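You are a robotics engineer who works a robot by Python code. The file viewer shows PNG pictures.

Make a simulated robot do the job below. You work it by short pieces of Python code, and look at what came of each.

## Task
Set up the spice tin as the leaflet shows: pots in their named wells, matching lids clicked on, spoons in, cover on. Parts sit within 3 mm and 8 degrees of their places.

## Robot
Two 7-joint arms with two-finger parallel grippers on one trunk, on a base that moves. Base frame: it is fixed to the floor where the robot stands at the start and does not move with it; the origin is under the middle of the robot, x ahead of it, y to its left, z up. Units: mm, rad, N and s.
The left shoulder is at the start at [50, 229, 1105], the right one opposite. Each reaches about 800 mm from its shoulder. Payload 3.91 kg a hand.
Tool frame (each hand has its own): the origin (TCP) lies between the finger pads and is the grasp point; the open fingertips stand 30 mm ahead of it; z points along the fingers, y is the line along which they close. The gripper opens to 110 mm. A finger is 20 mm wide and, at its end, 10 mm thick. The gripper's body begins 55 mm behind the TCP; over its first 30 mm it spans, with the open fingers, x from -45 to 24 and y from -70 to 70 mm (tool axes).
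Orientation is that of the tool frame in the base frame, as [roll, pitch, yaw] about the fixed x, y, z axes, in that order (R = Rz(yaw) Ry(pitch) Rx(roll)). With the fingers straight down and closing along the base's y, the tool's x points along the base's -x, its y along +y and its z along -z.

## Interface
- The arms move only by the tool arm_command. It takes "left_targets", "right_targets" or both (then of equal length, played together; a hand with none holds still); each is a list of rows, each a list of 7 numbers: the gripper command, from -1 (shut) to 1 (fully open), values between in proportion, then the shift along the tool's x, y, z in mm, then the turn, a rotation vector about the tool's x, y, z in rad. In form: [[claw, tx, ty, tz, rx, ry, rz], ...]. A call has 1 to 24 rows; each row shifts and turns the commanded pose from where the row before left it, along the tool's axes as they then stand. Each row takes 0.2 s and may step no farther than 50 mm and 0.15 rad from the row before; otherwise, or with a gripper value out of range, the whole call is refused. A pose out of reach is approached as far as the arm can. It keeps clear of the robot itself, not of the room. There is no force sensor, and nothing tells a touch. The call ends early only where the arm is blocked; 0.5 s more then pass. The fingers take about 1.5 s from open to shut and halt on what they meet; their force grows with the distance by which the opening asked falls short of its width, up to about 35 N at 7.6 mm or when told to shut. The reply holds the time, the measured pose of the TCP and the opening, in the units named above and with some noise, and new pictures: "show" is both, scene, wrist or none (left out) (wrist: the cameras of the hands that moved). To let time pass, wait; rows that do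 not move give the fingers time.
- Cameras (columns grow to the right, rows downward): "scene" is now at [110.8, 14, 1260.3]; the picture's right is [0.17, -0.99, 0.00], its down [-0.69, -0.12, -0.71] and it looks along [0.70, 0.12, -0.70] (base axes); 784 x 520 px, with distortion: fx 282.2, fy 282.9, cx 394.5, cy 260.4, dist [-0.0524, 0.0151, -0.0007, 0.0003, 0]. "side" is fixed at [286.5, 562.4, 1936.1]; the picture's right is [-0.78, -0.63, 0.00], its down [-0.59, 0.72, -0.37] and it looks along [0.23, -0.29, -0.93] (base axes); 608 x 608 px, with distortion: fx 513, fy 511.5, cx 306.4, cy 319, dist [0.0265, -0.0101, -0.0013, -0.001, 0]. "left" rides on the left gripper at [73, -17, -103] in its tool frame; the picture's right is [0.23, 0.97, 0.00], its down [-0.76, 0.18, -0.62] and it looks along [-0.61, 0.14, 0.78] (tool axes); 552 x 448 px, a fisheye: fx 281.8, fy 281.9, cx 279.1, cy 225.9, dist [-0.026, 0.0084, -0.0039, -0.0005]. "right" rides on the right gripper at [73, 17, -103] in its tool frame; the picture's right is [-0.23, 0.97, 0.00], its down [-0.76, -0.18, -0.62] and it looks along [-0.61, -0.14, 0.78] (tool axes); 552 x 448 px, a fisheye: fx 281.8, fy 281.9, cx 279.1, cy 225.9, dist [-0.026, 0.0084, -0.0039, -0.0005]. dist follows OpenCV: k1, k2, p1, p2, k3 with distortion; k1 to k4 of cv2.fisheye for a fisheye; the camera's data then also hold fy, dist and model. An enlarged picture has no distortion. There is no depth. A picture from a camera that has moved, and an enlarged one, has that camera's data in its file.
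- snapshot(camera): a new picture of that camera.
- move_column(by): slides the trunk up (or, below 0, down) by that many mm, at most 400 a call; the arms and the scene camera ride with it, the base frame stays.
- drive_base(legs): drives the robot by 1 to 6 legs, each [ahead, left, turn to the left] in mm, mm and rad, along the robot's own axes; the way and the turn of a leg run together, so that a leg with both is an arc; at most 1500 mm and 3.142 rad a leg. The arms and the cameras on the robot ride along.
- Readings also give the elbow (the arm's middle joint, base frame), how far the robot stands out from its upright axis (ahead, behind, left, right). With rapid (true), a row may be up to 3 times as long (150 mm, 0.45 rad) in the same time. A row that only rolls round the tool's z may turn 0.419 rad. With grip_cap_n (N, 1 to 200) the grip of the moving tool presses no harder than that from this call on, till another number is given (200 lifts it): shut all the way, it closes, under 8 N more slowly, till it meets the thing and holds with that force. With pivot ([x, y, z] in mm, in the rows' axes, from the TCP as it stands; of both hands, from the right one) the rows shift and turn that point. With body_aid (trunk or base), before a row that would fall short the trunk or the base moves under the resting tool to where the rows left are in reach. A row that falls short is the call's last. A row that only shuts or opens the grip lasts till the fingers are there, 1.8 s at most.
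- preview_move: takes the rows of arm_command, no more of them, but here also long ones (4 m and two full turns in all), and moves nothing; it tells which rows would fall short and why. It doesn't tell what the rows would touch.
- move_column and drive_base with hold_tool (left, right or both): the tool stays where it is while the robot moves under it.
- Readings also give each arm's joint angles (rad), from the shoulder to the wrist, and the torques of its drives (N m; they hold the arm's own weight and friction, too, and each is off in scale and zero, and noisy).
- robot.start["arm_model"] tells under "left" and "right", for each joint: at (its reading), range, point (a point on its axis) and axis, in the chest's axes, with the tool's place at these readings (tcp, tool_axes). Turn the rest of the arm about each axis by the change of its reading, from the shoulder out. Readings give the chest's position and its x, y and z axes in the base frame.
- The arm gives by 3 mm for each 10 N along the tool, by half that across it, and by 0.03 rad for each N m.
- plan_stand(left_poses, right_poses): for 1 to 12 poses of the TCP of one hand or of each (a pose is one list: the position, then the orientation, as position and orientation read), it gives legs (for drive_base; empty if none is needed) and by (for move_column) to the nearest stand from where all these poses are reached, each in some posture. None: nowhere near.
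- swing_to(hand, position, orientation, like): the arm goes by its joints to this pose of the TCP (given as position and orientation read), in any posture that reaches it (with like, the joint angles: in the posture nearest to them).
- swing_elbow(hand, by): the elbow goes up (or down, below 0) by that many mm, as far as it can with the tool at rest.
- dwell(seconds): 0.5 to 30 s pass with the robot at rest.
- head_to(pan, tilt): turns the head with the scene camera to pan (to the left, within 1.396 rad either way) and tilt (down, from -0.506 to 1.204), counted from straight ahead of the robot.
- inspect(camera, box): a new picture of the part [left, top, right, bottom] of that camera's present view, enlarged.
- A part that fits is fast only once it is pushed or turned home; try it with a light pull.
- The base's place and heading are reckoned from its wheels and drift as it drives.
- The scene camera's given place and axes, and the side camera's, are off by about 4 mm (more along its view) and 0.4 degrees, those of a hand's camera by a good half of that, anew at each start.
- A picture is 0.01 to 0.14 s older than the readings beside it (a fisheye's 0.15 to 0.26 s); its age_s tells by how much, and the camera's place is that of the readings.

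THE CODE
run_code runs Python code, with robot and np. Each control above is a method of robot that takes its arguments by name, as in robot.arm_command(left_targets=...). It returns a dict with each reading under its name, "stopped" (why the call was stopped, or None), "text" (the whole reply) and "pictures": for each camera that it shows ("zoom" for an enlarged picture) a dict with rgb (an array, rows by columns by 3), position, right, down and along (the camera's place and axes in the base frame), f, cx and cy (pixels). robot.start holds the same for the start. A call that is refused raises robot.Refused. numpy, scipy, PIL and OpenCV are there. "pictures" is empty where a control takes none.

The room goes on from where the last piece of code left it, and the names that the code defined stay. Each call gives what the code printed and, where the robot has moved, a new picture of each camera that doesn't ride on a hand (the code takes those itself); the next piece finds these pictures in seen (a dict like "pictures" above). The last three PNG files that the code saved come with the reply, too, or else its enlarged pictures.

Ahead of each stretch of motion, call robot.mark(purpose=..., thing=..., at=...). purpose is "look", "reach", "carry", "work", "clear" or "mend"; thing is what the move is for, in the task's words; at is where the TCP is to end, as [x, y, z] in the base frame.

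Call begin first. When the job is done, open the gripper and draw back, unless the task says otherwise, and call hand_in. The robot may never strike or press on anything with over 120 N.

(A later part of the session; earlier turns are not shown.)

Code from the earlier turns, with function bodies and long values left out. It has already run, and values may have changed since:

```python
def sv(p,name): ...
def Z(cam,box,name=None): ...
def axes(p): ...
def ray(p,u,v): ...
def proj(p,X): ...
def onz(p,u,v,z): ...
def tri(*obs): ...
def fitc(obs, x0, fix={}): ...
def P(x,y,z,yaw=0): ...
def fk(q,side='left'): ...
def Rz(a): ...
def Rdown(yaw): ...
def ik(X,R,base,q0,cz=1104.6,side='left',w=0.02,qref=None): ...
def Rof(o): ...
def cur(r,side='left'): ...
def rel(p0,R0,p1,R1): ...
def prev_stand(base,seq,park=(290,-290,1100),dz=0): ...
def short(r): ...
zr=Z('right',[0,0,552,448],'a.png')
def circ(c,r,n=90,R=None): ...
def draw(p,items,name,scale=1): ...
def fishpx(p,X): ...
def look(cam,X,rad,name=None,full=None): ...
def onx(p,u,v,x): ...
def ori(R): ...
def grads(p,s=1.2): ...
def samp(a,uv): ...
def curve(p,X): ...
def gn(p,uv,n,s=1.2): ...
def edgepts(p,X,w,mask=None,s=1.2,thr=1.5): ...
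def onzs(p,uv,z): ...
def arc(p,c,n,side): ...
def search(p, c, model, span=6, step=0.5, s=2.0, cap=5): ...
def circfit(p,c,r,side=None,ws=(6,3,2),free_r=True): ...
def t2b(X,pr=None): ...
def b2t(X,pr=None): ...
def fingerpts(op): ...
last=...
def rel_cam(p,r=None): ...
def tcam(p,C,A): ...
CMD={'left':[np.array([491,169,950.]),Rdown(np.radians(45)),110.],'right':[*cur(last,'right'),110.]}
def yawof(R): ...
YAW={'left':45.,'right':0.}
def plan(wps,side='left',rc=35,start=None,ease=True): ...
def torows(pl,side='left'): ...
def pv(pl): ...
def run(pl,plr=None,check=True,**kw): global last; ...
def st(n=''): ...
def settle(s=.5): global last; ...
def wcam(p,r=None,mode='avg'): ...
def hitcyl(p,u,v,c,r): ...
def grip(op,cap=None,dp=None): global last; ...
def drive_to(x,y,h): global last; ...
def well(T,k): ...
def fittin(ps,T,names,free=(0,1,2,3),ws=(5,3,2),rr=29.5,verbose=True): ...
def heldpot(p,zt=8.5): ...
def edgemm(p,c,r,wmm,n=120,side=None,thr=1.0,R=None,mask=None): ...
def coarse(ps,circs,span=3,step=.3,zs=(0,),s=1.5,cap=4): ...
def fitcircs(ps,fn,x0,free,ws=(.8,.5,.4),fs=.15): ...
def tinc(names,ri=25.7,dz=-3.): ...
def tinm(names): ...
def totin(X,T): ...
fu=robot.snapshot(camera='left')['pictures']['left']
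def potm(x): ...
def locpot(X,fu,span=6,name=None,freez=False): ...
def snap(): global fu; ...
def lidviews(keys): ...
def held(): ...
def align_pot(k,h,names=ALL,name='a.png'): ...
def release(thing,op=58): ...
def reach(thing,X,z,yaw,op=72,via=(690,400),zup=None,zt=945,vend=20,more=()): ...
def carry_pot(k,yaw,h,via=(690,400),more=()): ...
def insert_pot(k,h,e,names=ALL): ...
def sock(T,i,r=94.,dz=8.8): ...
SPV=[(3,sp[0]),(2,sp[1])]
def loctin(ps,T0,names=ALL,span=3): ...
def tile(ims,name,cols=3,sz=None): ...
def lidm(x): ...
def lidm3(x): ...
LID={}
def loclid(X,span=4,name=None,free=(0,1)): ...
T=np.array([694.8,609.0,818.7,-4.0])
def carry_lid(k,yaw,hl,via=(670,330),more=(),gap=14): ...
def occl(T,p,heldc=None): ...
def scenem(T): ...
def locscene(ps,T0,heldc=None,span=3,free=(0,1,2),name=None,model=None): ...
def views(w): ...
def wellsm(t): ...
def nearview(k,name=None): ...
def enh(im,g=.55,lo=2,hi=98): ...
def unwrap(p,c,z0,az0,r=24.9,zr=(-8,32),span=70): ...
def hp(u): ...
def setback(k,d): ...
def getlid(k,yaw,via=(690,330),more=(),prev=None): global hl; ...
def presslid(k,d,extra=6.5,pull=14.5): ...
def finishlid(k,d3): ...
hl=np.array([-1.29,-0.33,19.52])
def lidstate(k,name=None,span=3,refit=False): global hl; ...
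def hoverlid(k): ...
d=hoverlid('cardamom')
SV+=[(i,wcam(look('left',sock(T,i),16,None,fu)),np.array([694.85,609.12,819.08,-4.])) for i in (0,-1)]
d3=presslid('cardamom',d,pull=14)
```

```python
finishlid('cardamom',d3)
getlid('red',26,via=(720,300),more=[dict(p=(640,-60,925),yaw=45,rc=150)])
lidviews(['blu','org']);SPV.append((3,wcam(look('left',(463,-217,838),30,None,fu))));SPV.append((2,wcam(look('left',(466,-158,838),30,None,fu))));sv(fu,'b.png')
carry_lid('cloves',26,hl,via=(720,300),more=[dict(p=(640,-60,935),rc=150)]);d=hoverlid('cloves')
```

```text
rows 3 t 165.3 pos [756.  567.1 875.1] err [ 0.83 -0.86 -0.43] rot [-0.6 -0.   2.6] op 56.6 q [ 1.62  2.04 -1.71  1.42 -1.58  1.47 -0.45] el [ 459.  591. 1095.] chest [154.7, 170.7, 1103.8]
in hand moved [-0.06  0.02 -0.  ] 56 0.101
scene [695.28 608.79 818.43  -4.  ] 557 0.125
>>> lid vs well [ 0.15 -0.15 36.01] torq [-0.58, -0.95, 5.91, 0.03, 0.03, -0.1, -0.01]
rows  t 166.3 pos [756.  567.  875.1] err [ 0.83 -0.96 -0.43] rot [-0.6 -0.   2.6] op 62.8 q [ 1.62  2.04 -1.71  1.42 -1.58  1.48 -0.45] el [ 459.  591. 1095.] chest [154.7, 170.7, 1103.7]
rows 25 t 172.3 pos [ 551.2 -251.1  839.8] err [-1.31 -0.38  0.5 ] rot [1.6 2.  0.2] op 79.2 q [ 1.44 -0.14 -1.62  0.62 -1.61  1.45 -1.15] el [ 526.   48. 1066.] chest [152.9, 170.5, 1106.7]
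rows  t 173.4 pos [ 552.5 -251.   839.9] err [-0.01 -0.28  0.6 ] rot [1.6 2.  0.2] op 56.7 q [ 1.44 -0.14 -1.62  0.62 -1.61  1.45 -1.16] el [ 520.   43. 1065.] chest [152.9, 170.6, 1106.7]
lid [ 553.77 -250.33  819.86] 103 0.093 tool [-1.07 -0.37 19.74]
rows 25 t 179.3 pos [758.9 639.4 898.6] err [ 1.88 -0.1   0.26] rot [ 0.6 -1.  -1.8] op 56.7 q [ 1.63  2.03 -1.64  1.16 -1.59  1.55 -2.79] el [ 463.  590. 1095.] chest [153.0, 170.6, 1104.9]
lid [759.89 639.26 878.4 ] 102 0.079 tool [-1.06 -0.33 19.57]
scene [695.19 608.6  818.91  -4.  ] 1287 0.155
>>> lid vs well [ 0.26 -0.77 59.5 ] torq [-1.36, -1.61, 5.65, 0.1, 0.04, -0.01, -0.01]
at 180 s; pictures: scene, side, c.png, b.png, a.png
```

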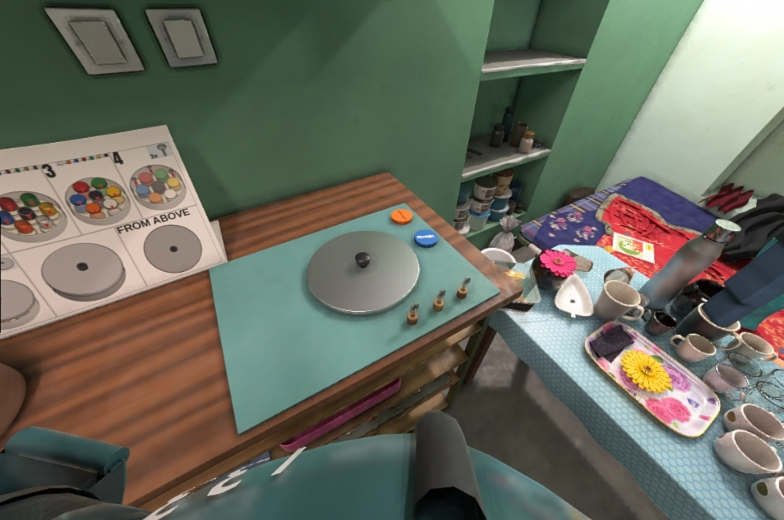

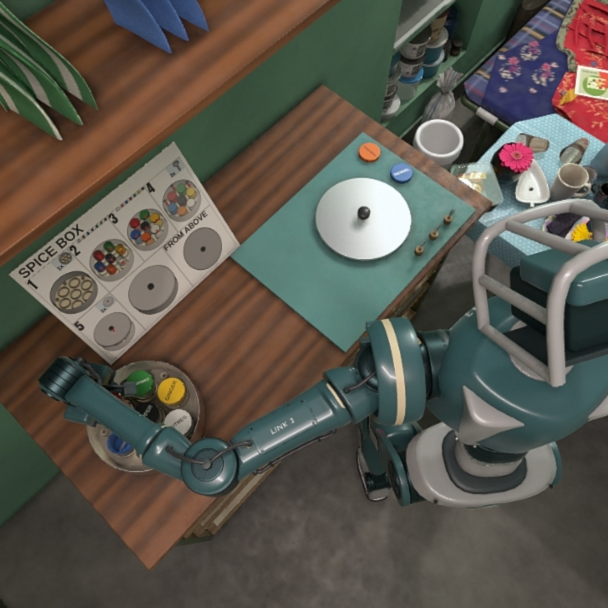

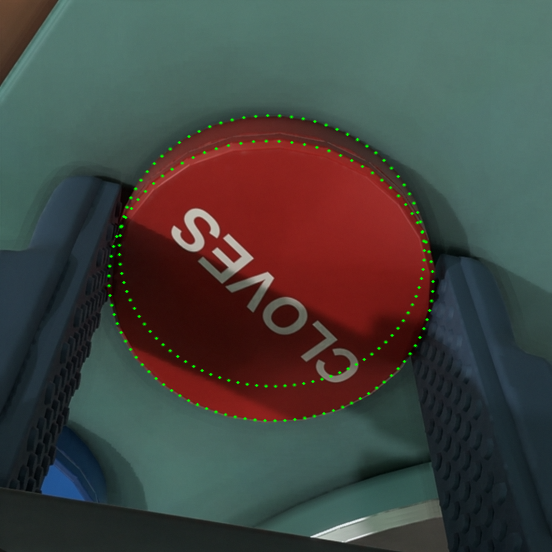

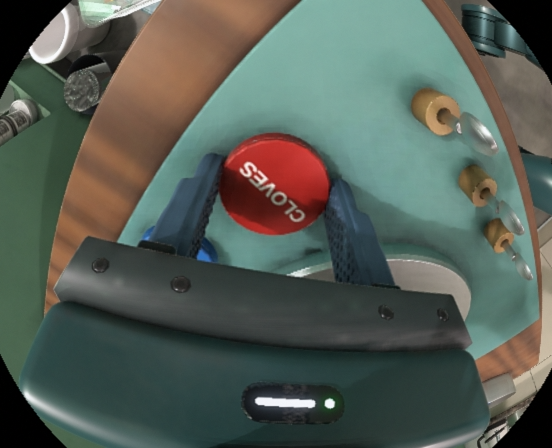

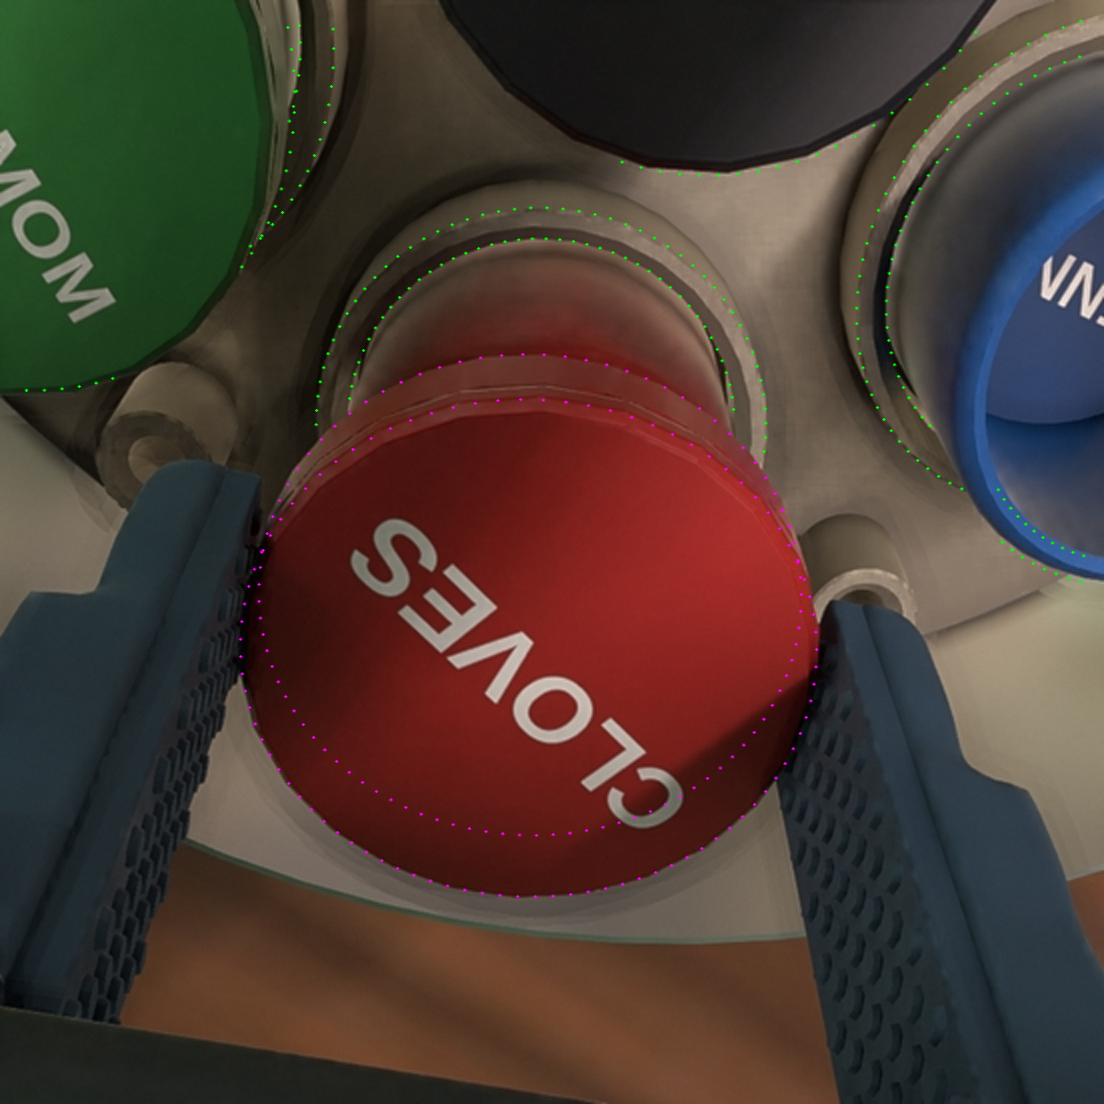

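```python
d3=presslid('cloves',d,pull=14)
rr=robot.snapshot(camera='right')['pictures']['right'];zr2=Z('right',[0,0,552,448],'a.png');zsc=Z('scene',[420,150,784,520],'c.png')
```

```text
rows 8 t 181.7 pos [759.4 639.4 873.9] err [ 2.6  -0.75  5.96] rot [ 1.6 -3.   0.2] op 56.7 q [ 1.64  2.02 -1.73  1.15 -1.56  1.47 -2.79] el [ 463.  590. 1094.] chest [152.6, 169.1, 1103.6]
in hand moved [-0.14  0.06  0.  ] 54 0.05
scene [695.9  608.8  819.26  -4.  ] 1270 0.185
>>> lid vs well [-0.16 -0.77 35.43] torq [-1.47, -2.06, 1.62, 0.53, 0.45, -0.14, 0.0]
rows 4 t 183.5 pos [758.8 639.4 887.6] err [ 2.   -0.75 -0.84] rot [ 0.6  2.  -0.8] op 56.7 q [ 1.66  2.03 -1.69  1.16 -1.59  1.52 -2.79] el [ 464.  588. 1092.] chest [153.6, 171.7, 1105.7]
in hand moved [0.02 0.02 0.  ] 55 0.074
scene [695.11 608.71 818.93  -4.  ] 1262 0.156
>>> lid vs well [ 0.04 -0.77 48.72] torq [-0.89, -1.45, 5.62, 0.25, 0.06, -0.07, -0.01]
at 184 s; pictures: scene, side, b.png, a.png, c.png
```

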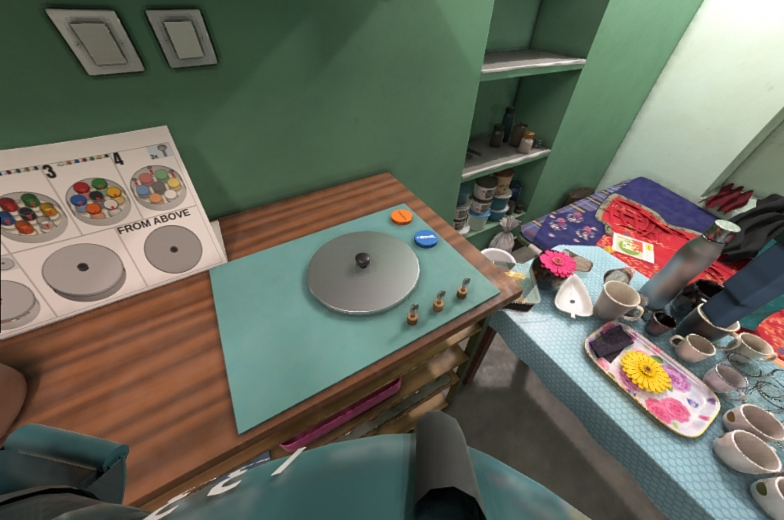

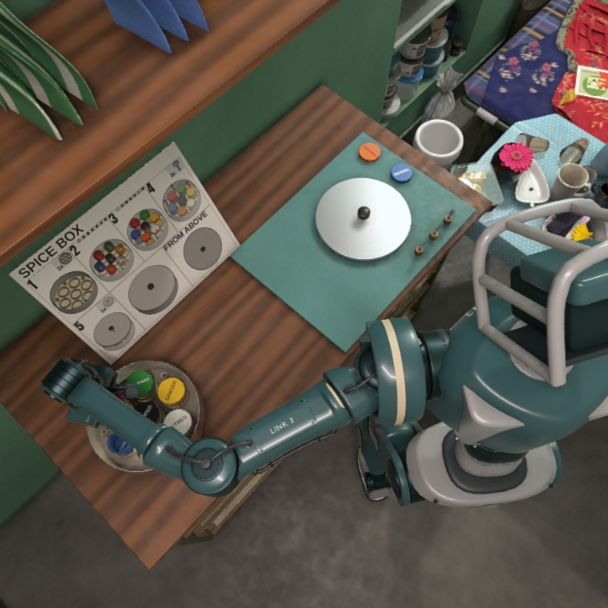

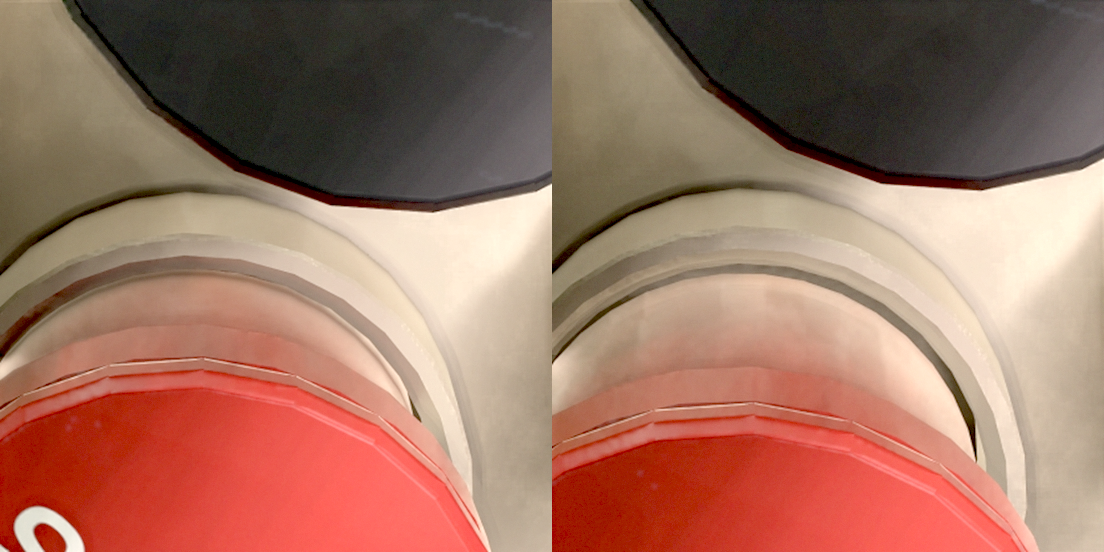

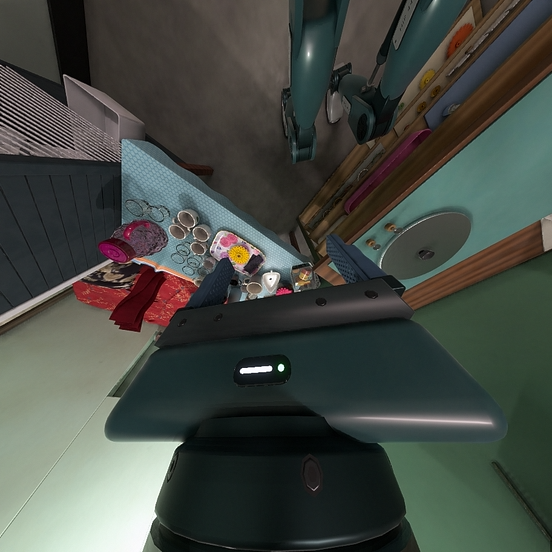

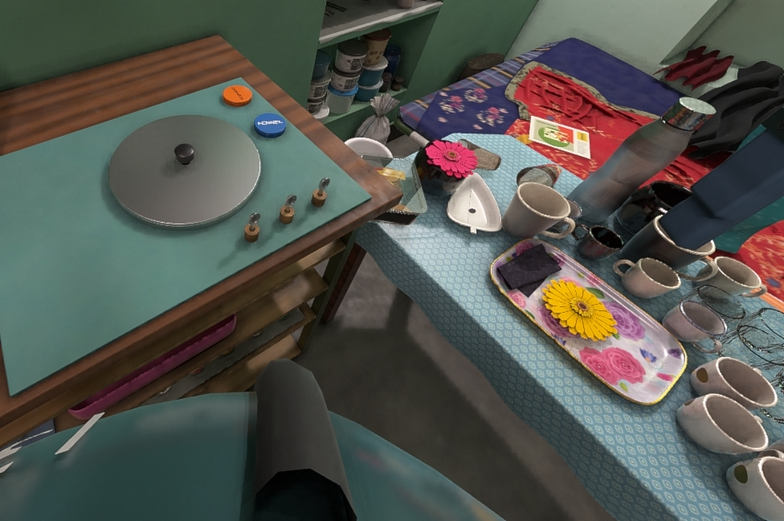

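```python
print('flower',*tri((zsc,578,310),(zr2,238,256),(zr,110,166)))
print('dish',*tri((zsc,472,212),(zr2,271,280),(zr,151,234)))
print('tray corner',*tri((zsc,650,404),(zr2,219,232)))
print('bottle cap',*tri((zsc,694,106),(zr,0,232)))
for z in (700,740,780): print(z,'edge',onz(zsc,365,225,z),onz(zsc,640,470,z),onz(zr2,160,147,z),onz(zr2,122,142,z))
print('rknee',onz(zr2,303,160,420),onz(zr2,290,158,420),'lknee',onz(zr2,365,141,420),onz(zr2,388,128,420))
print('bottle base',onz(zsc,590,215,745))
finishlid('cloves',d3)
```

```text
flower [ 133.07 -563.22  609.29] [6.910697372322717, 6.806639755396513, 6.377990831678495]
dish [ 360.61 -604.14  618.98] [11.163055192944533, 5.5408446661004955, 6.421070043237115]
tray corner [   8.01 -507.65  588.65] [3.1623036766656427, 3.162303676665499]
bottle cap [ 245.47 -356.55 1055.54] [16.266595292695985, 16.266595292696007]
700 edge [ 431.28 -318.11  700.  ] [  26.57 -317.18  700.  ] [-181.13 -302.71  700.  ] [-269.09 -347.95  700.  ]
740 edge [ 417.86 -287.99  740.  ] [  42.02 -287.13  740.  ] [-157.13 -292.63  740.  ] [-238.09 -334.27  740.  ]
780 edge [ 404.43 -257.87  780.  ] [  57.47 -257.08  780.  ] [-133.13 -282.55  780.  ] [-207.09 -320.59  780.  ]
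rknee [198.02 -69.69 420.  ] [144.55 -96.26 420.  ] lknee [379.53 118.96 420.  ] [424.65 191.89 420.  ]
bottle base [ 219.22 -609.31  745.  ]
rows 3 t 184.8 pos [758.6 639.8 874.1] err [ 1.83 -0.81 -0.93] rot [ 0.6  2.  -0.8] op 56.7 q [ 1.67  2.02 -1.74  1.15 -1.58  1.48 -2.79] el [ 462.  589. 1094.] chest [153.6, 171.7, 1105.8]
in hand moved [ 0.03 -0.03  0.  ] 55 0.052
scene [694.82 608.67 819.04  -4.  ] 1258 0.163
>>> lid vs well [ 0.16 -0.65 35.77] torq [-1.33, -1.62, 5.6, 0.01, 0.01, -0.03, 0.0]
rows  t 186.1 pos [758.6 639.7 874.3] err [ 1.83 -0.91 -0.73] rot [ 0.6  2.  -0.8] op 62.7 q [ 1.67  2.02 -1.73  1.15 -1.58  1.48 -2.79] el [ 462.  589. 1094.] chest [153.5, 171.7, 1105.8]
at 186 s; pictures: scene, side, 651_zoom.png, 652_zoom.png, 653_zoom.png
```

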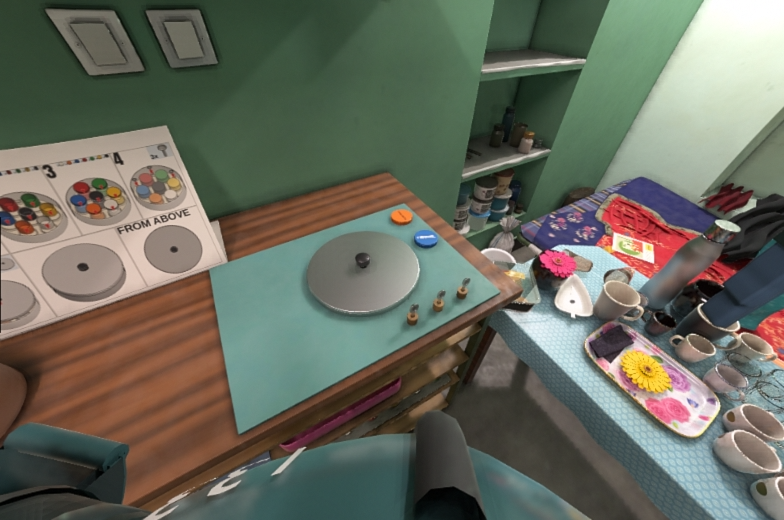

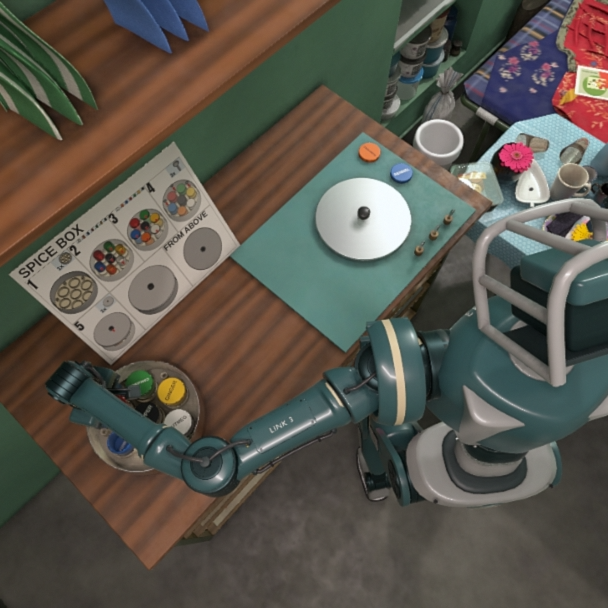

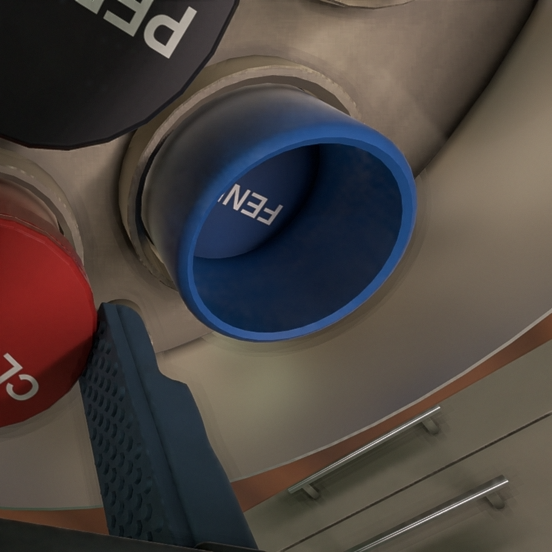

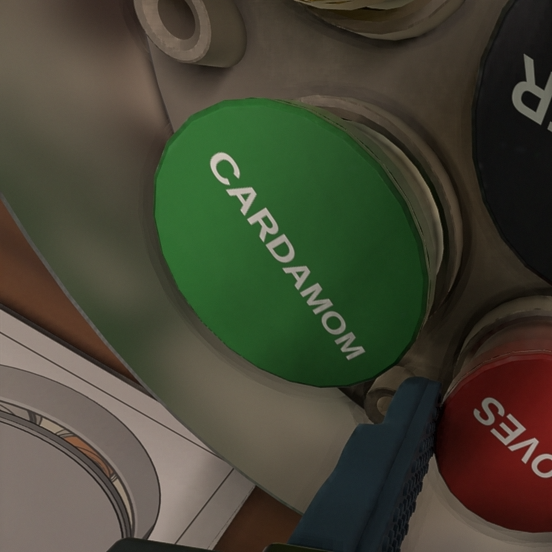

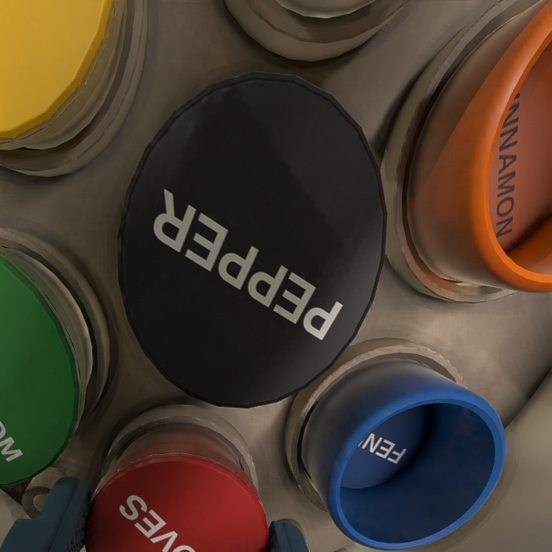

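```python
robot.mark(purpose='reach',thing='cinnamon lid',at=[748,-270,839])
c=CMD['left'][0]
run(plan([dict(p=(c[0],c[1],902),v=25,rc=0),dict(p=(c[0],c[1],925),rc=20),dict(p=(750,300,925),yaw=50,op=80,rc=100),dict(p=(749,-128,905),yaw=80)]))
x0,y0,h0=last['robot x, y, heading']
drive_to(x0-2,y0-142,h0);settle();st()
snap();sv(fu,'b.png')
xo,_=loclid(LID['org'],10,'a.png',free=(0,1,2));xb,_=loclid(LID['blu']+(xo-LID['org'])*[1,1,0],6,'c.png');print(xo-LID['org'],xb-LID['blu'])
```

```text
rows 20 t 190.7 pos [ 748.5 -128.7  904.2] err [-0.5 -0.7 -0.8] rot [-3.6 -1.   0.7] op 79.6 q [ 1.57  0.28 -1.61  0.68 -1.54  1.54 -0.58] el [ 613.  140. 1104.] chest [153.6, 171.8, 1105.7]
None [153.7, 27.3, -0.767] [718.0, 295.0, 356.0, 584.0]
rows  t 192.5 pos [ 745.5 -275.2  905.1] err [-1.71 -2.72  0.1 ] rot [-0.6 -1.   0.7] op 79.6 q [ 1.57  0.28 -1.61  0.69 -1.54  1.54 -0.58] el [ 612.   -5. 1104.] chest [151.3, 25.6, 1104.7]
rows  t 193.0 pos [ 745.6 -275.4  905.2] err [-1.61 -2.92  0.2 ] rot [-0.6 -1.   0.7] op 79.6 q [ 1.57  0.28 -1.61  0.69 -1.54  1.54 -0.58] el [ 612.   -5. 1104.] chest [151.3, 25.4, 1104.7]
lid [ 745.6  -273.78  821.09] 104 0.06 tool [-1.79 -0.23 83.64]
lid [ 638.33 -270.42  818.7 ] 95 0.111 tool [ 14.06 105.91  86.17]
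[-2.45 -3.92  2.39] [-2.88 -2.49  0.  ]
at 193 s; pictures: scene, side, b.png, a.png, c.png
```

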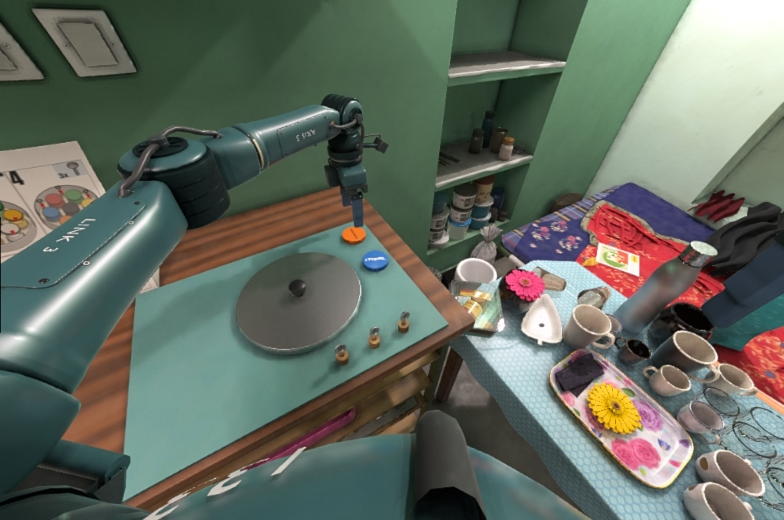

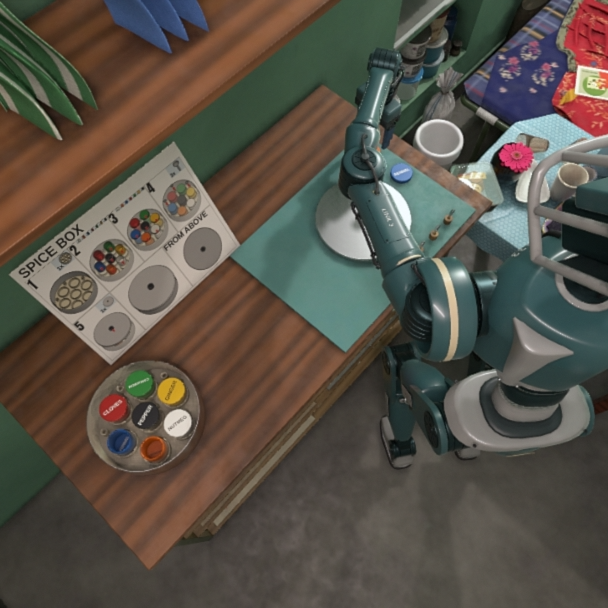

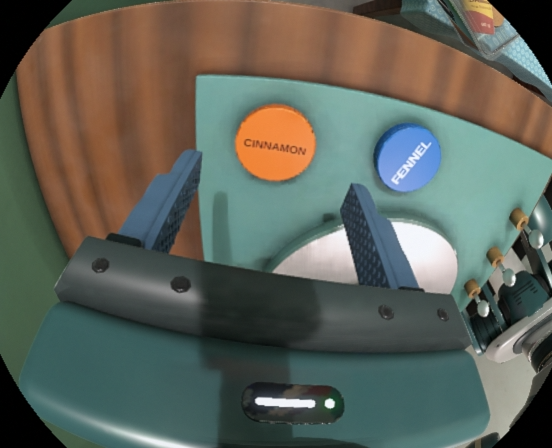

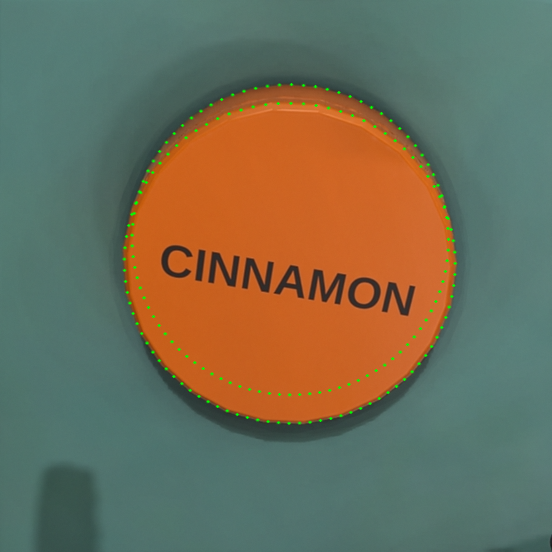

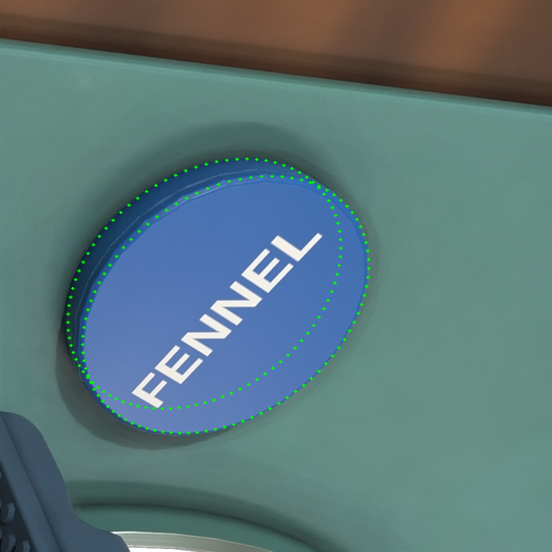

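```python
CMD['left'][0]=CMD['left'][0]+[-1.2,-2.1,0];CMD['left'][1]=Rdown(np.radians(YAW['left']))
LID['blu']=xb.copy();T[:2]+=[-1.5,-2.5]
c=CMD['left'][0]+cur(last)[1]@[-2.3,-.2,0]
run(plan([dict(p=(c[0],c[1],839.3),v=20)]));grip(0,35);snap();x,hl=loclid(t2b((0,0,20.5)),free=(0,1,2),name='c.png')
xb2,_=loclid(LID['blu'],3)
carry_lid('cinnamon',146,hl,via=(720,300),gap=17)
d,T_,ps=lidstate('cinnamon','a.png',span=7,refit=True);sv(fu,'b.png')
```

```text
rows 4 t 194.3 pos [ 744.8 -273.1  837.9] err [-1.81 -0.75 -1.4 ] rot [-0.6 -1.   0.7] op 79.6 q [ 1.46  0.26 -1.63  0.64 -1.57  1.43 -0.6 ] el [ 607.  -11. 1067.] chest [151.2, 25.4, 1104.8]
rows  t 195.4 pos [ 745.  -273.1  837.8] err [-1.61 -0.75 -1.5 ] rot [ 0.6 -1.   0.7] op 57.2 q [ 1.46  0.26 -1.63  0.64 -1.57  1.43 -0.6 ] el [ 607.  -11. 1067.] chest [151.3, 25.4, 1104.7]
lid [ 746.05 -273.55  819.08] 103 0.065 tool [-0.1  -0.29 18.37]
lid [ 639.17 -270.84  818.7 ] 95 0.131 tool [ 16.26 105.37  18.74]
rows 25 t 201.4 pos [632.1 645.2 899.8] err [-0.57 -0.3  -0.17] rot [ 1.6 -3.   3.6] op 57.2 q [ 1.69  2.25 -1.57  0.9  -1.69  1.59 -1.19] el [ 395.  464. 1084.] chest [151.2, 24.9, 1107.4]
lid [631.81 645.57 881.51] 99 0.09 tool [ 0.   -0.33 18.3 ]
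scene [696.04 606.21 818.88  -4.  ] 1214 0.149
>>> lid vs well [-4.78 -0.74 62.63] torq [-4.61, -3.02, 4.74, 0.64, 0.05, -0.05, -0.01]
at 202 s; pictures: scene, side, c.png, a.png, b.png
```

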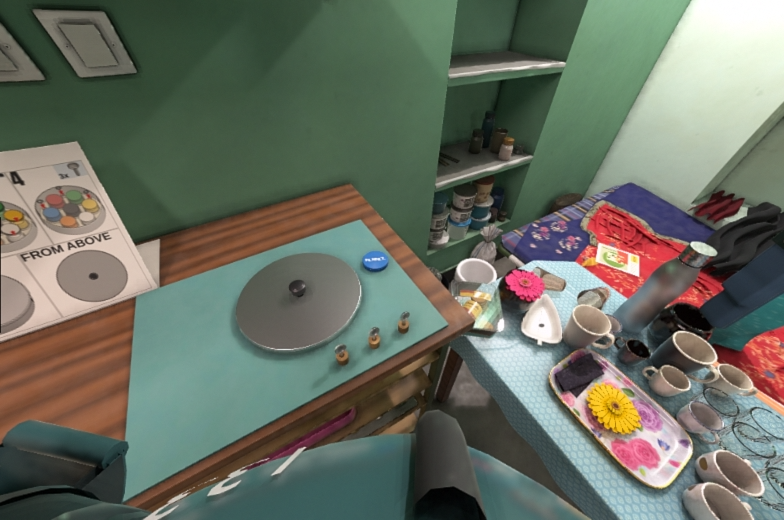

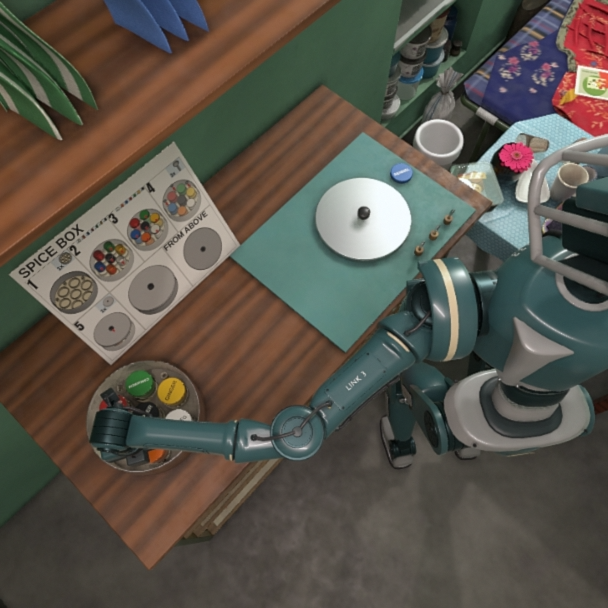

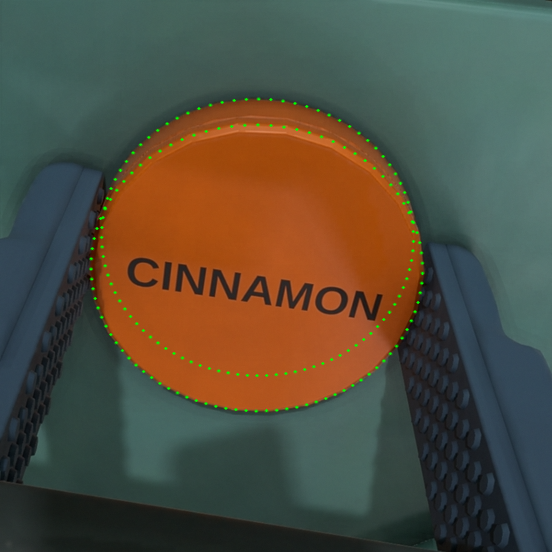

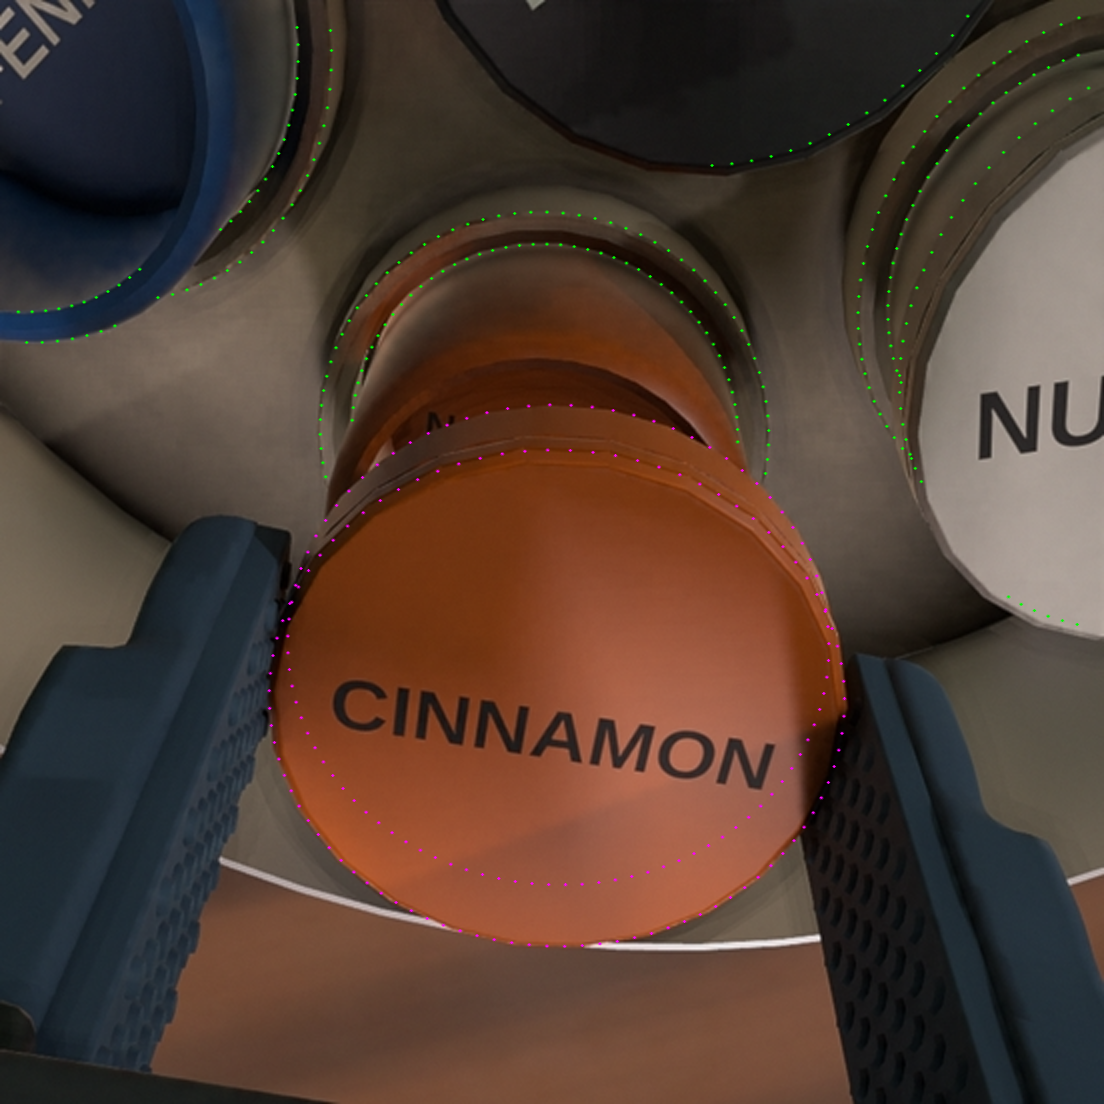

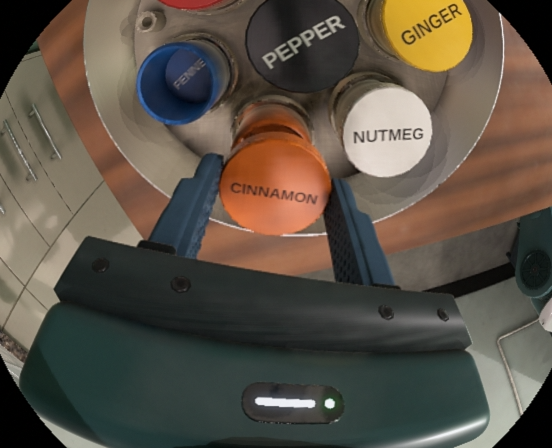

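```python
T[:2]=T_[:2]
c=CMD['left'][0]-[d[0],d[1],5]
run(plan([dict(p=c,v=5)]));settle()
d,T_,ps=lidstate('cinnamon','a.png')
assert np.hypot(*d[:2])<1.5
d3=presslid('cinnamon',d,pull=14)
```

```text
rows 2 t 202.5 pos [637.8 644.6 894.6] err [ 0.34 -1.64 -0.37] rot [-0.4 -3.   3.6] op 57.2 q [ 1.7   2.23 -1.59  0.86 -1.69  1.59 -1.19] el [ 402.  463. 1082.] chest [151.3, 24.9, 1107.3]
in hand moved [-0.01  0.04  0.  ] 52 0.069
scene [695.9  605.66 818.65  -4.  ] 1273 0.132
>>> lid vs well [ 1.03 -0.68 58.02] torq [-4.53, -2.22, 4.65, 0.74, 0.05, -0.06, 0.0]
rows 8 t 204.9 pos [637.1 645.3 873.3] err [ 0.52 -1.51  7.26] rot [ 5.6 -1.   2.6] op 57.2 q [ 1.75  2.23 -1.66  0.85 -1.69  1.53 -1.2 ] el [ 404.  459. 1074.] chest [150.8, 24.2, 1106.4]
in hand moved [-0.03  0.01 -0.  ] 53 0.076
scene [695.82 606.28 818.33  -4.  ] 1245 0.148
>>> lid vs well [ 0.22 -0.5  36.14] torq [-2.6, -2.58, 0.73, 0.44, 0.36, 0.02, -0.02]
rows 4 t 206.6 pos [637.9 645.3 885.9] err [ 1.32 -1.51 -0.64] rot [ 0.4 -1.   3.6] op 57.2 q [ 1.71  2.23 -1.62  0.86 -1.67  1.56 -1.19] el [ 401.  459. 1081.] chest [151.1, 26.1, 1107.1]
in hand moved [-0.01  0.08  0.  ] 52 0.076
scene [695.91 606.11 818.84  -4.  ] 1273 0.144
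>>> lid vs well [ 0.47 -0.38 49.32] torq [-4.06, -3.43, 4.7, 0.58, 0.04, -0.08, 0.02]
at 207 s; pictures: scene, side, a.png, b.png
```

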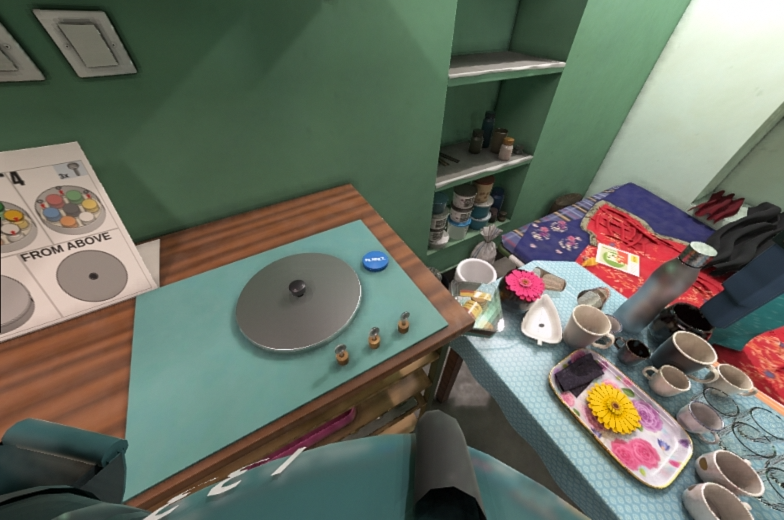

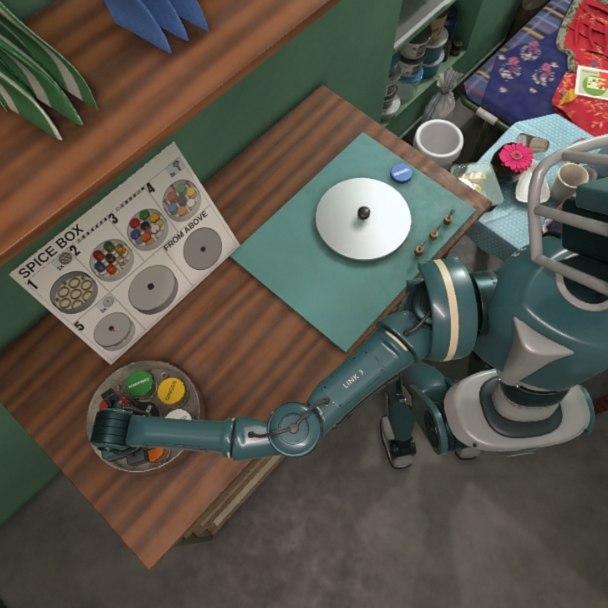

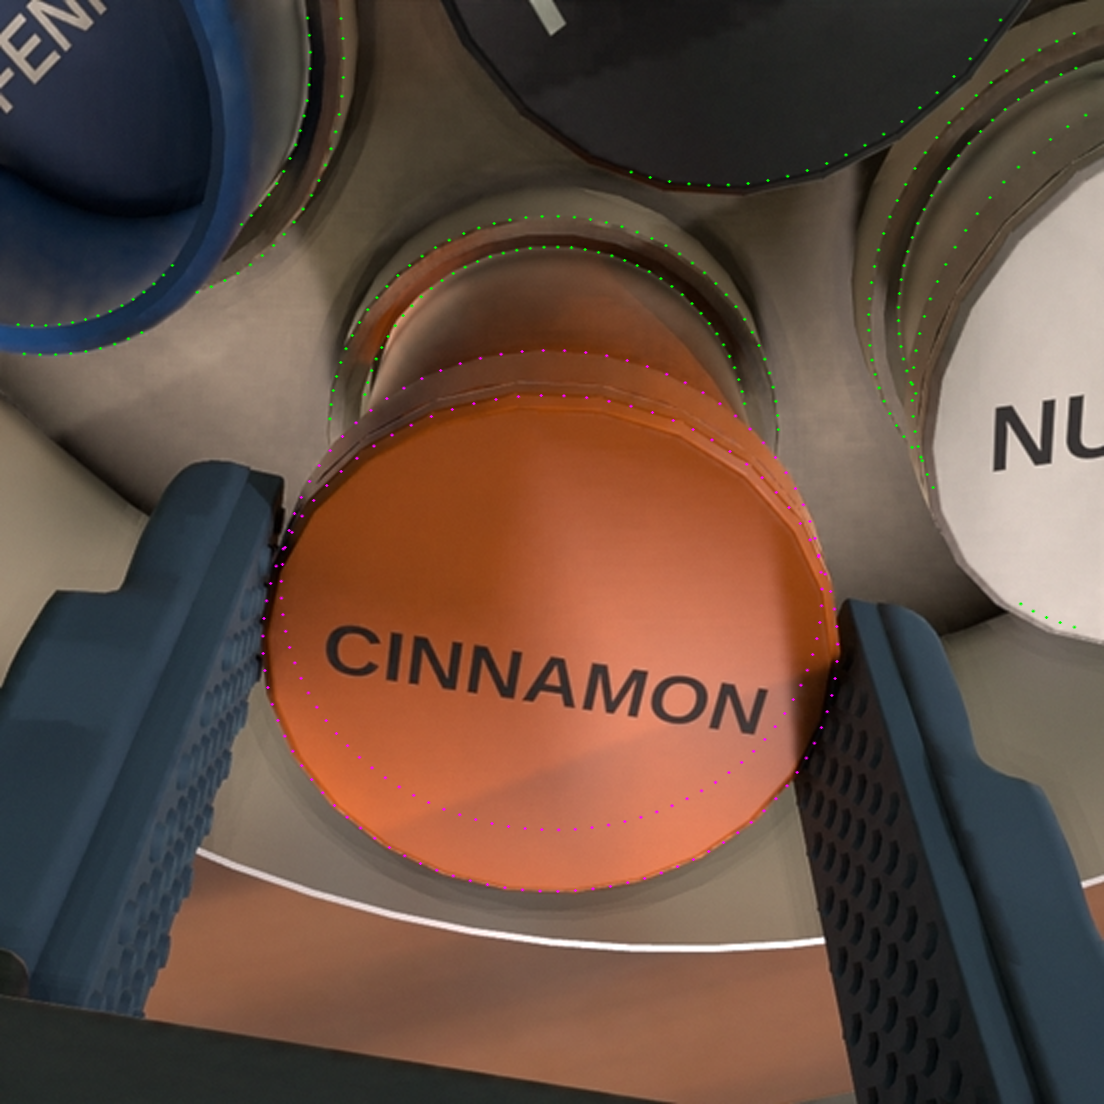

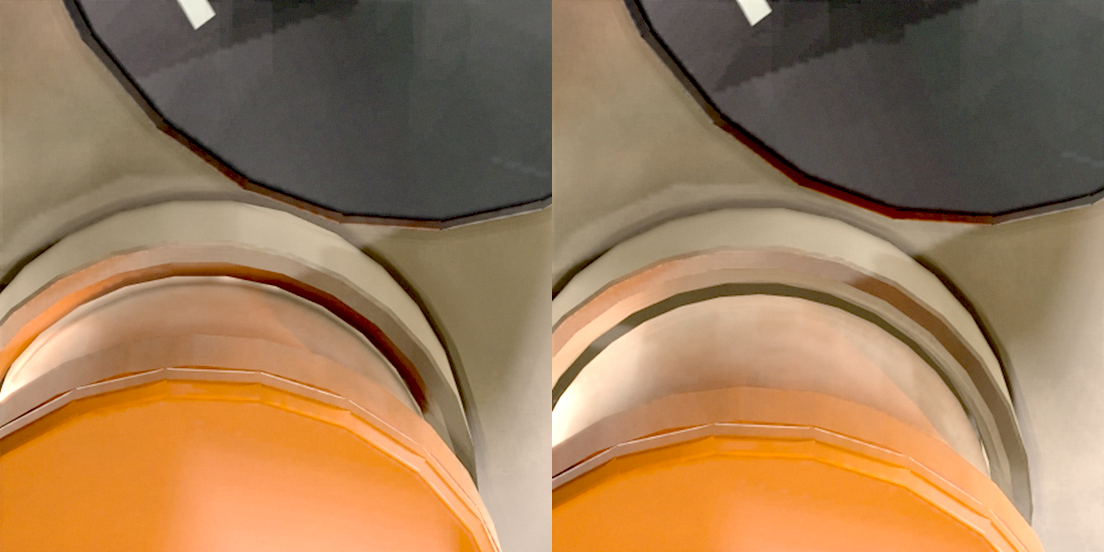

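```python
finishlid('cinnamon',d3)
BP=np.array([-.8,-.8,0]);LID['blu']=np.array([638.8,-270.6,819])
getlid('blu',100,via=(700,300))
settle();snap();sv(fu,'a.png')
SP2=[(i,wcam(look('left',X,32,None,fu))) for i,X in ((3,(461,-220,838)),(2,(464,-161,838)),(1,(467,-102,838)))]
SC2=[(i,look('scene',X,32)) for i,X in ((3,(461,-220,838)),(2,(464,-161,838)),(1,(467,-102,838)))]
print([i for i,p in SPV])
tile([p['rgb'] for i,p in SPV+SP2],'b.png',4,380);tile([p['rgb'][:,130:651] for i,p in SC2],'c.png',3,500)
```

```text
rows 3 t 207.9 pos [638.6 644.8 874.4] err [ 2.3  -2.24  1.88] rot [ 0.4 -1.   3.6] op 57.2 q [ 1.74  2.23 -1.66  0.85 -1.67  1.53 -1.2 ] el [ 401.  459. 1077.] chest [150.8, 25.8, 1107.2]
in hand moved [ 0.06 -0.02 -0.  ] 53 0.076
scene [696.85 606.22 818.97  -4.  ] 1231 0.15
>>> lid vs well [ 0.65 -0.46 36.46] torq [-3.92, -3.61, 3.83, 0.67, 0.15, -0.07, -0.01]
rows  t 209.0 pos [636.8 645.4 870.9] err [ 0.5  -1.64 -1.62] rot [ 0.4 -1.   3.6] op 63.1 q [ 1.74  2.23 -1.67  0.85 -1.67  1.53 -1.2 ] el [ 399.  462. 1074.] chest [151.0, 26.0, 1107.0]
rows 27 t 215.8 pos [ 638.8 -270.8  838.4] err [-0.8 -1.  -0.9] rot [ 2.6  1.  -2.3] op 79.5 q [ 1.48  0.4  -1.69  1.22 -1.6   1.4   0.21] el [ 627.   27. 1079.] chest [151.2, 26.1, 1107.5]
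rows  t 217.0 pos [ 639.2 -269.9  839.4] err [-0.4 -0.1  0.1] rot [ 0.6 -1.  -2.3] op 56.6 q [ 1.48  0.4  -1.69  1.22 -1.6   1.4   0.21] el [ 628.   24. 1077.] chest [151.1, 26.1, 1107.5]
lid [ 638.95 -270.21  818.88] 104 0.101 tool [ 0.11 -0.35 19.38]
[3, 2, 3, 1, 2, 3, 2]
at 218 s; pictures: scene, side, a.png, b.png, c.png
```

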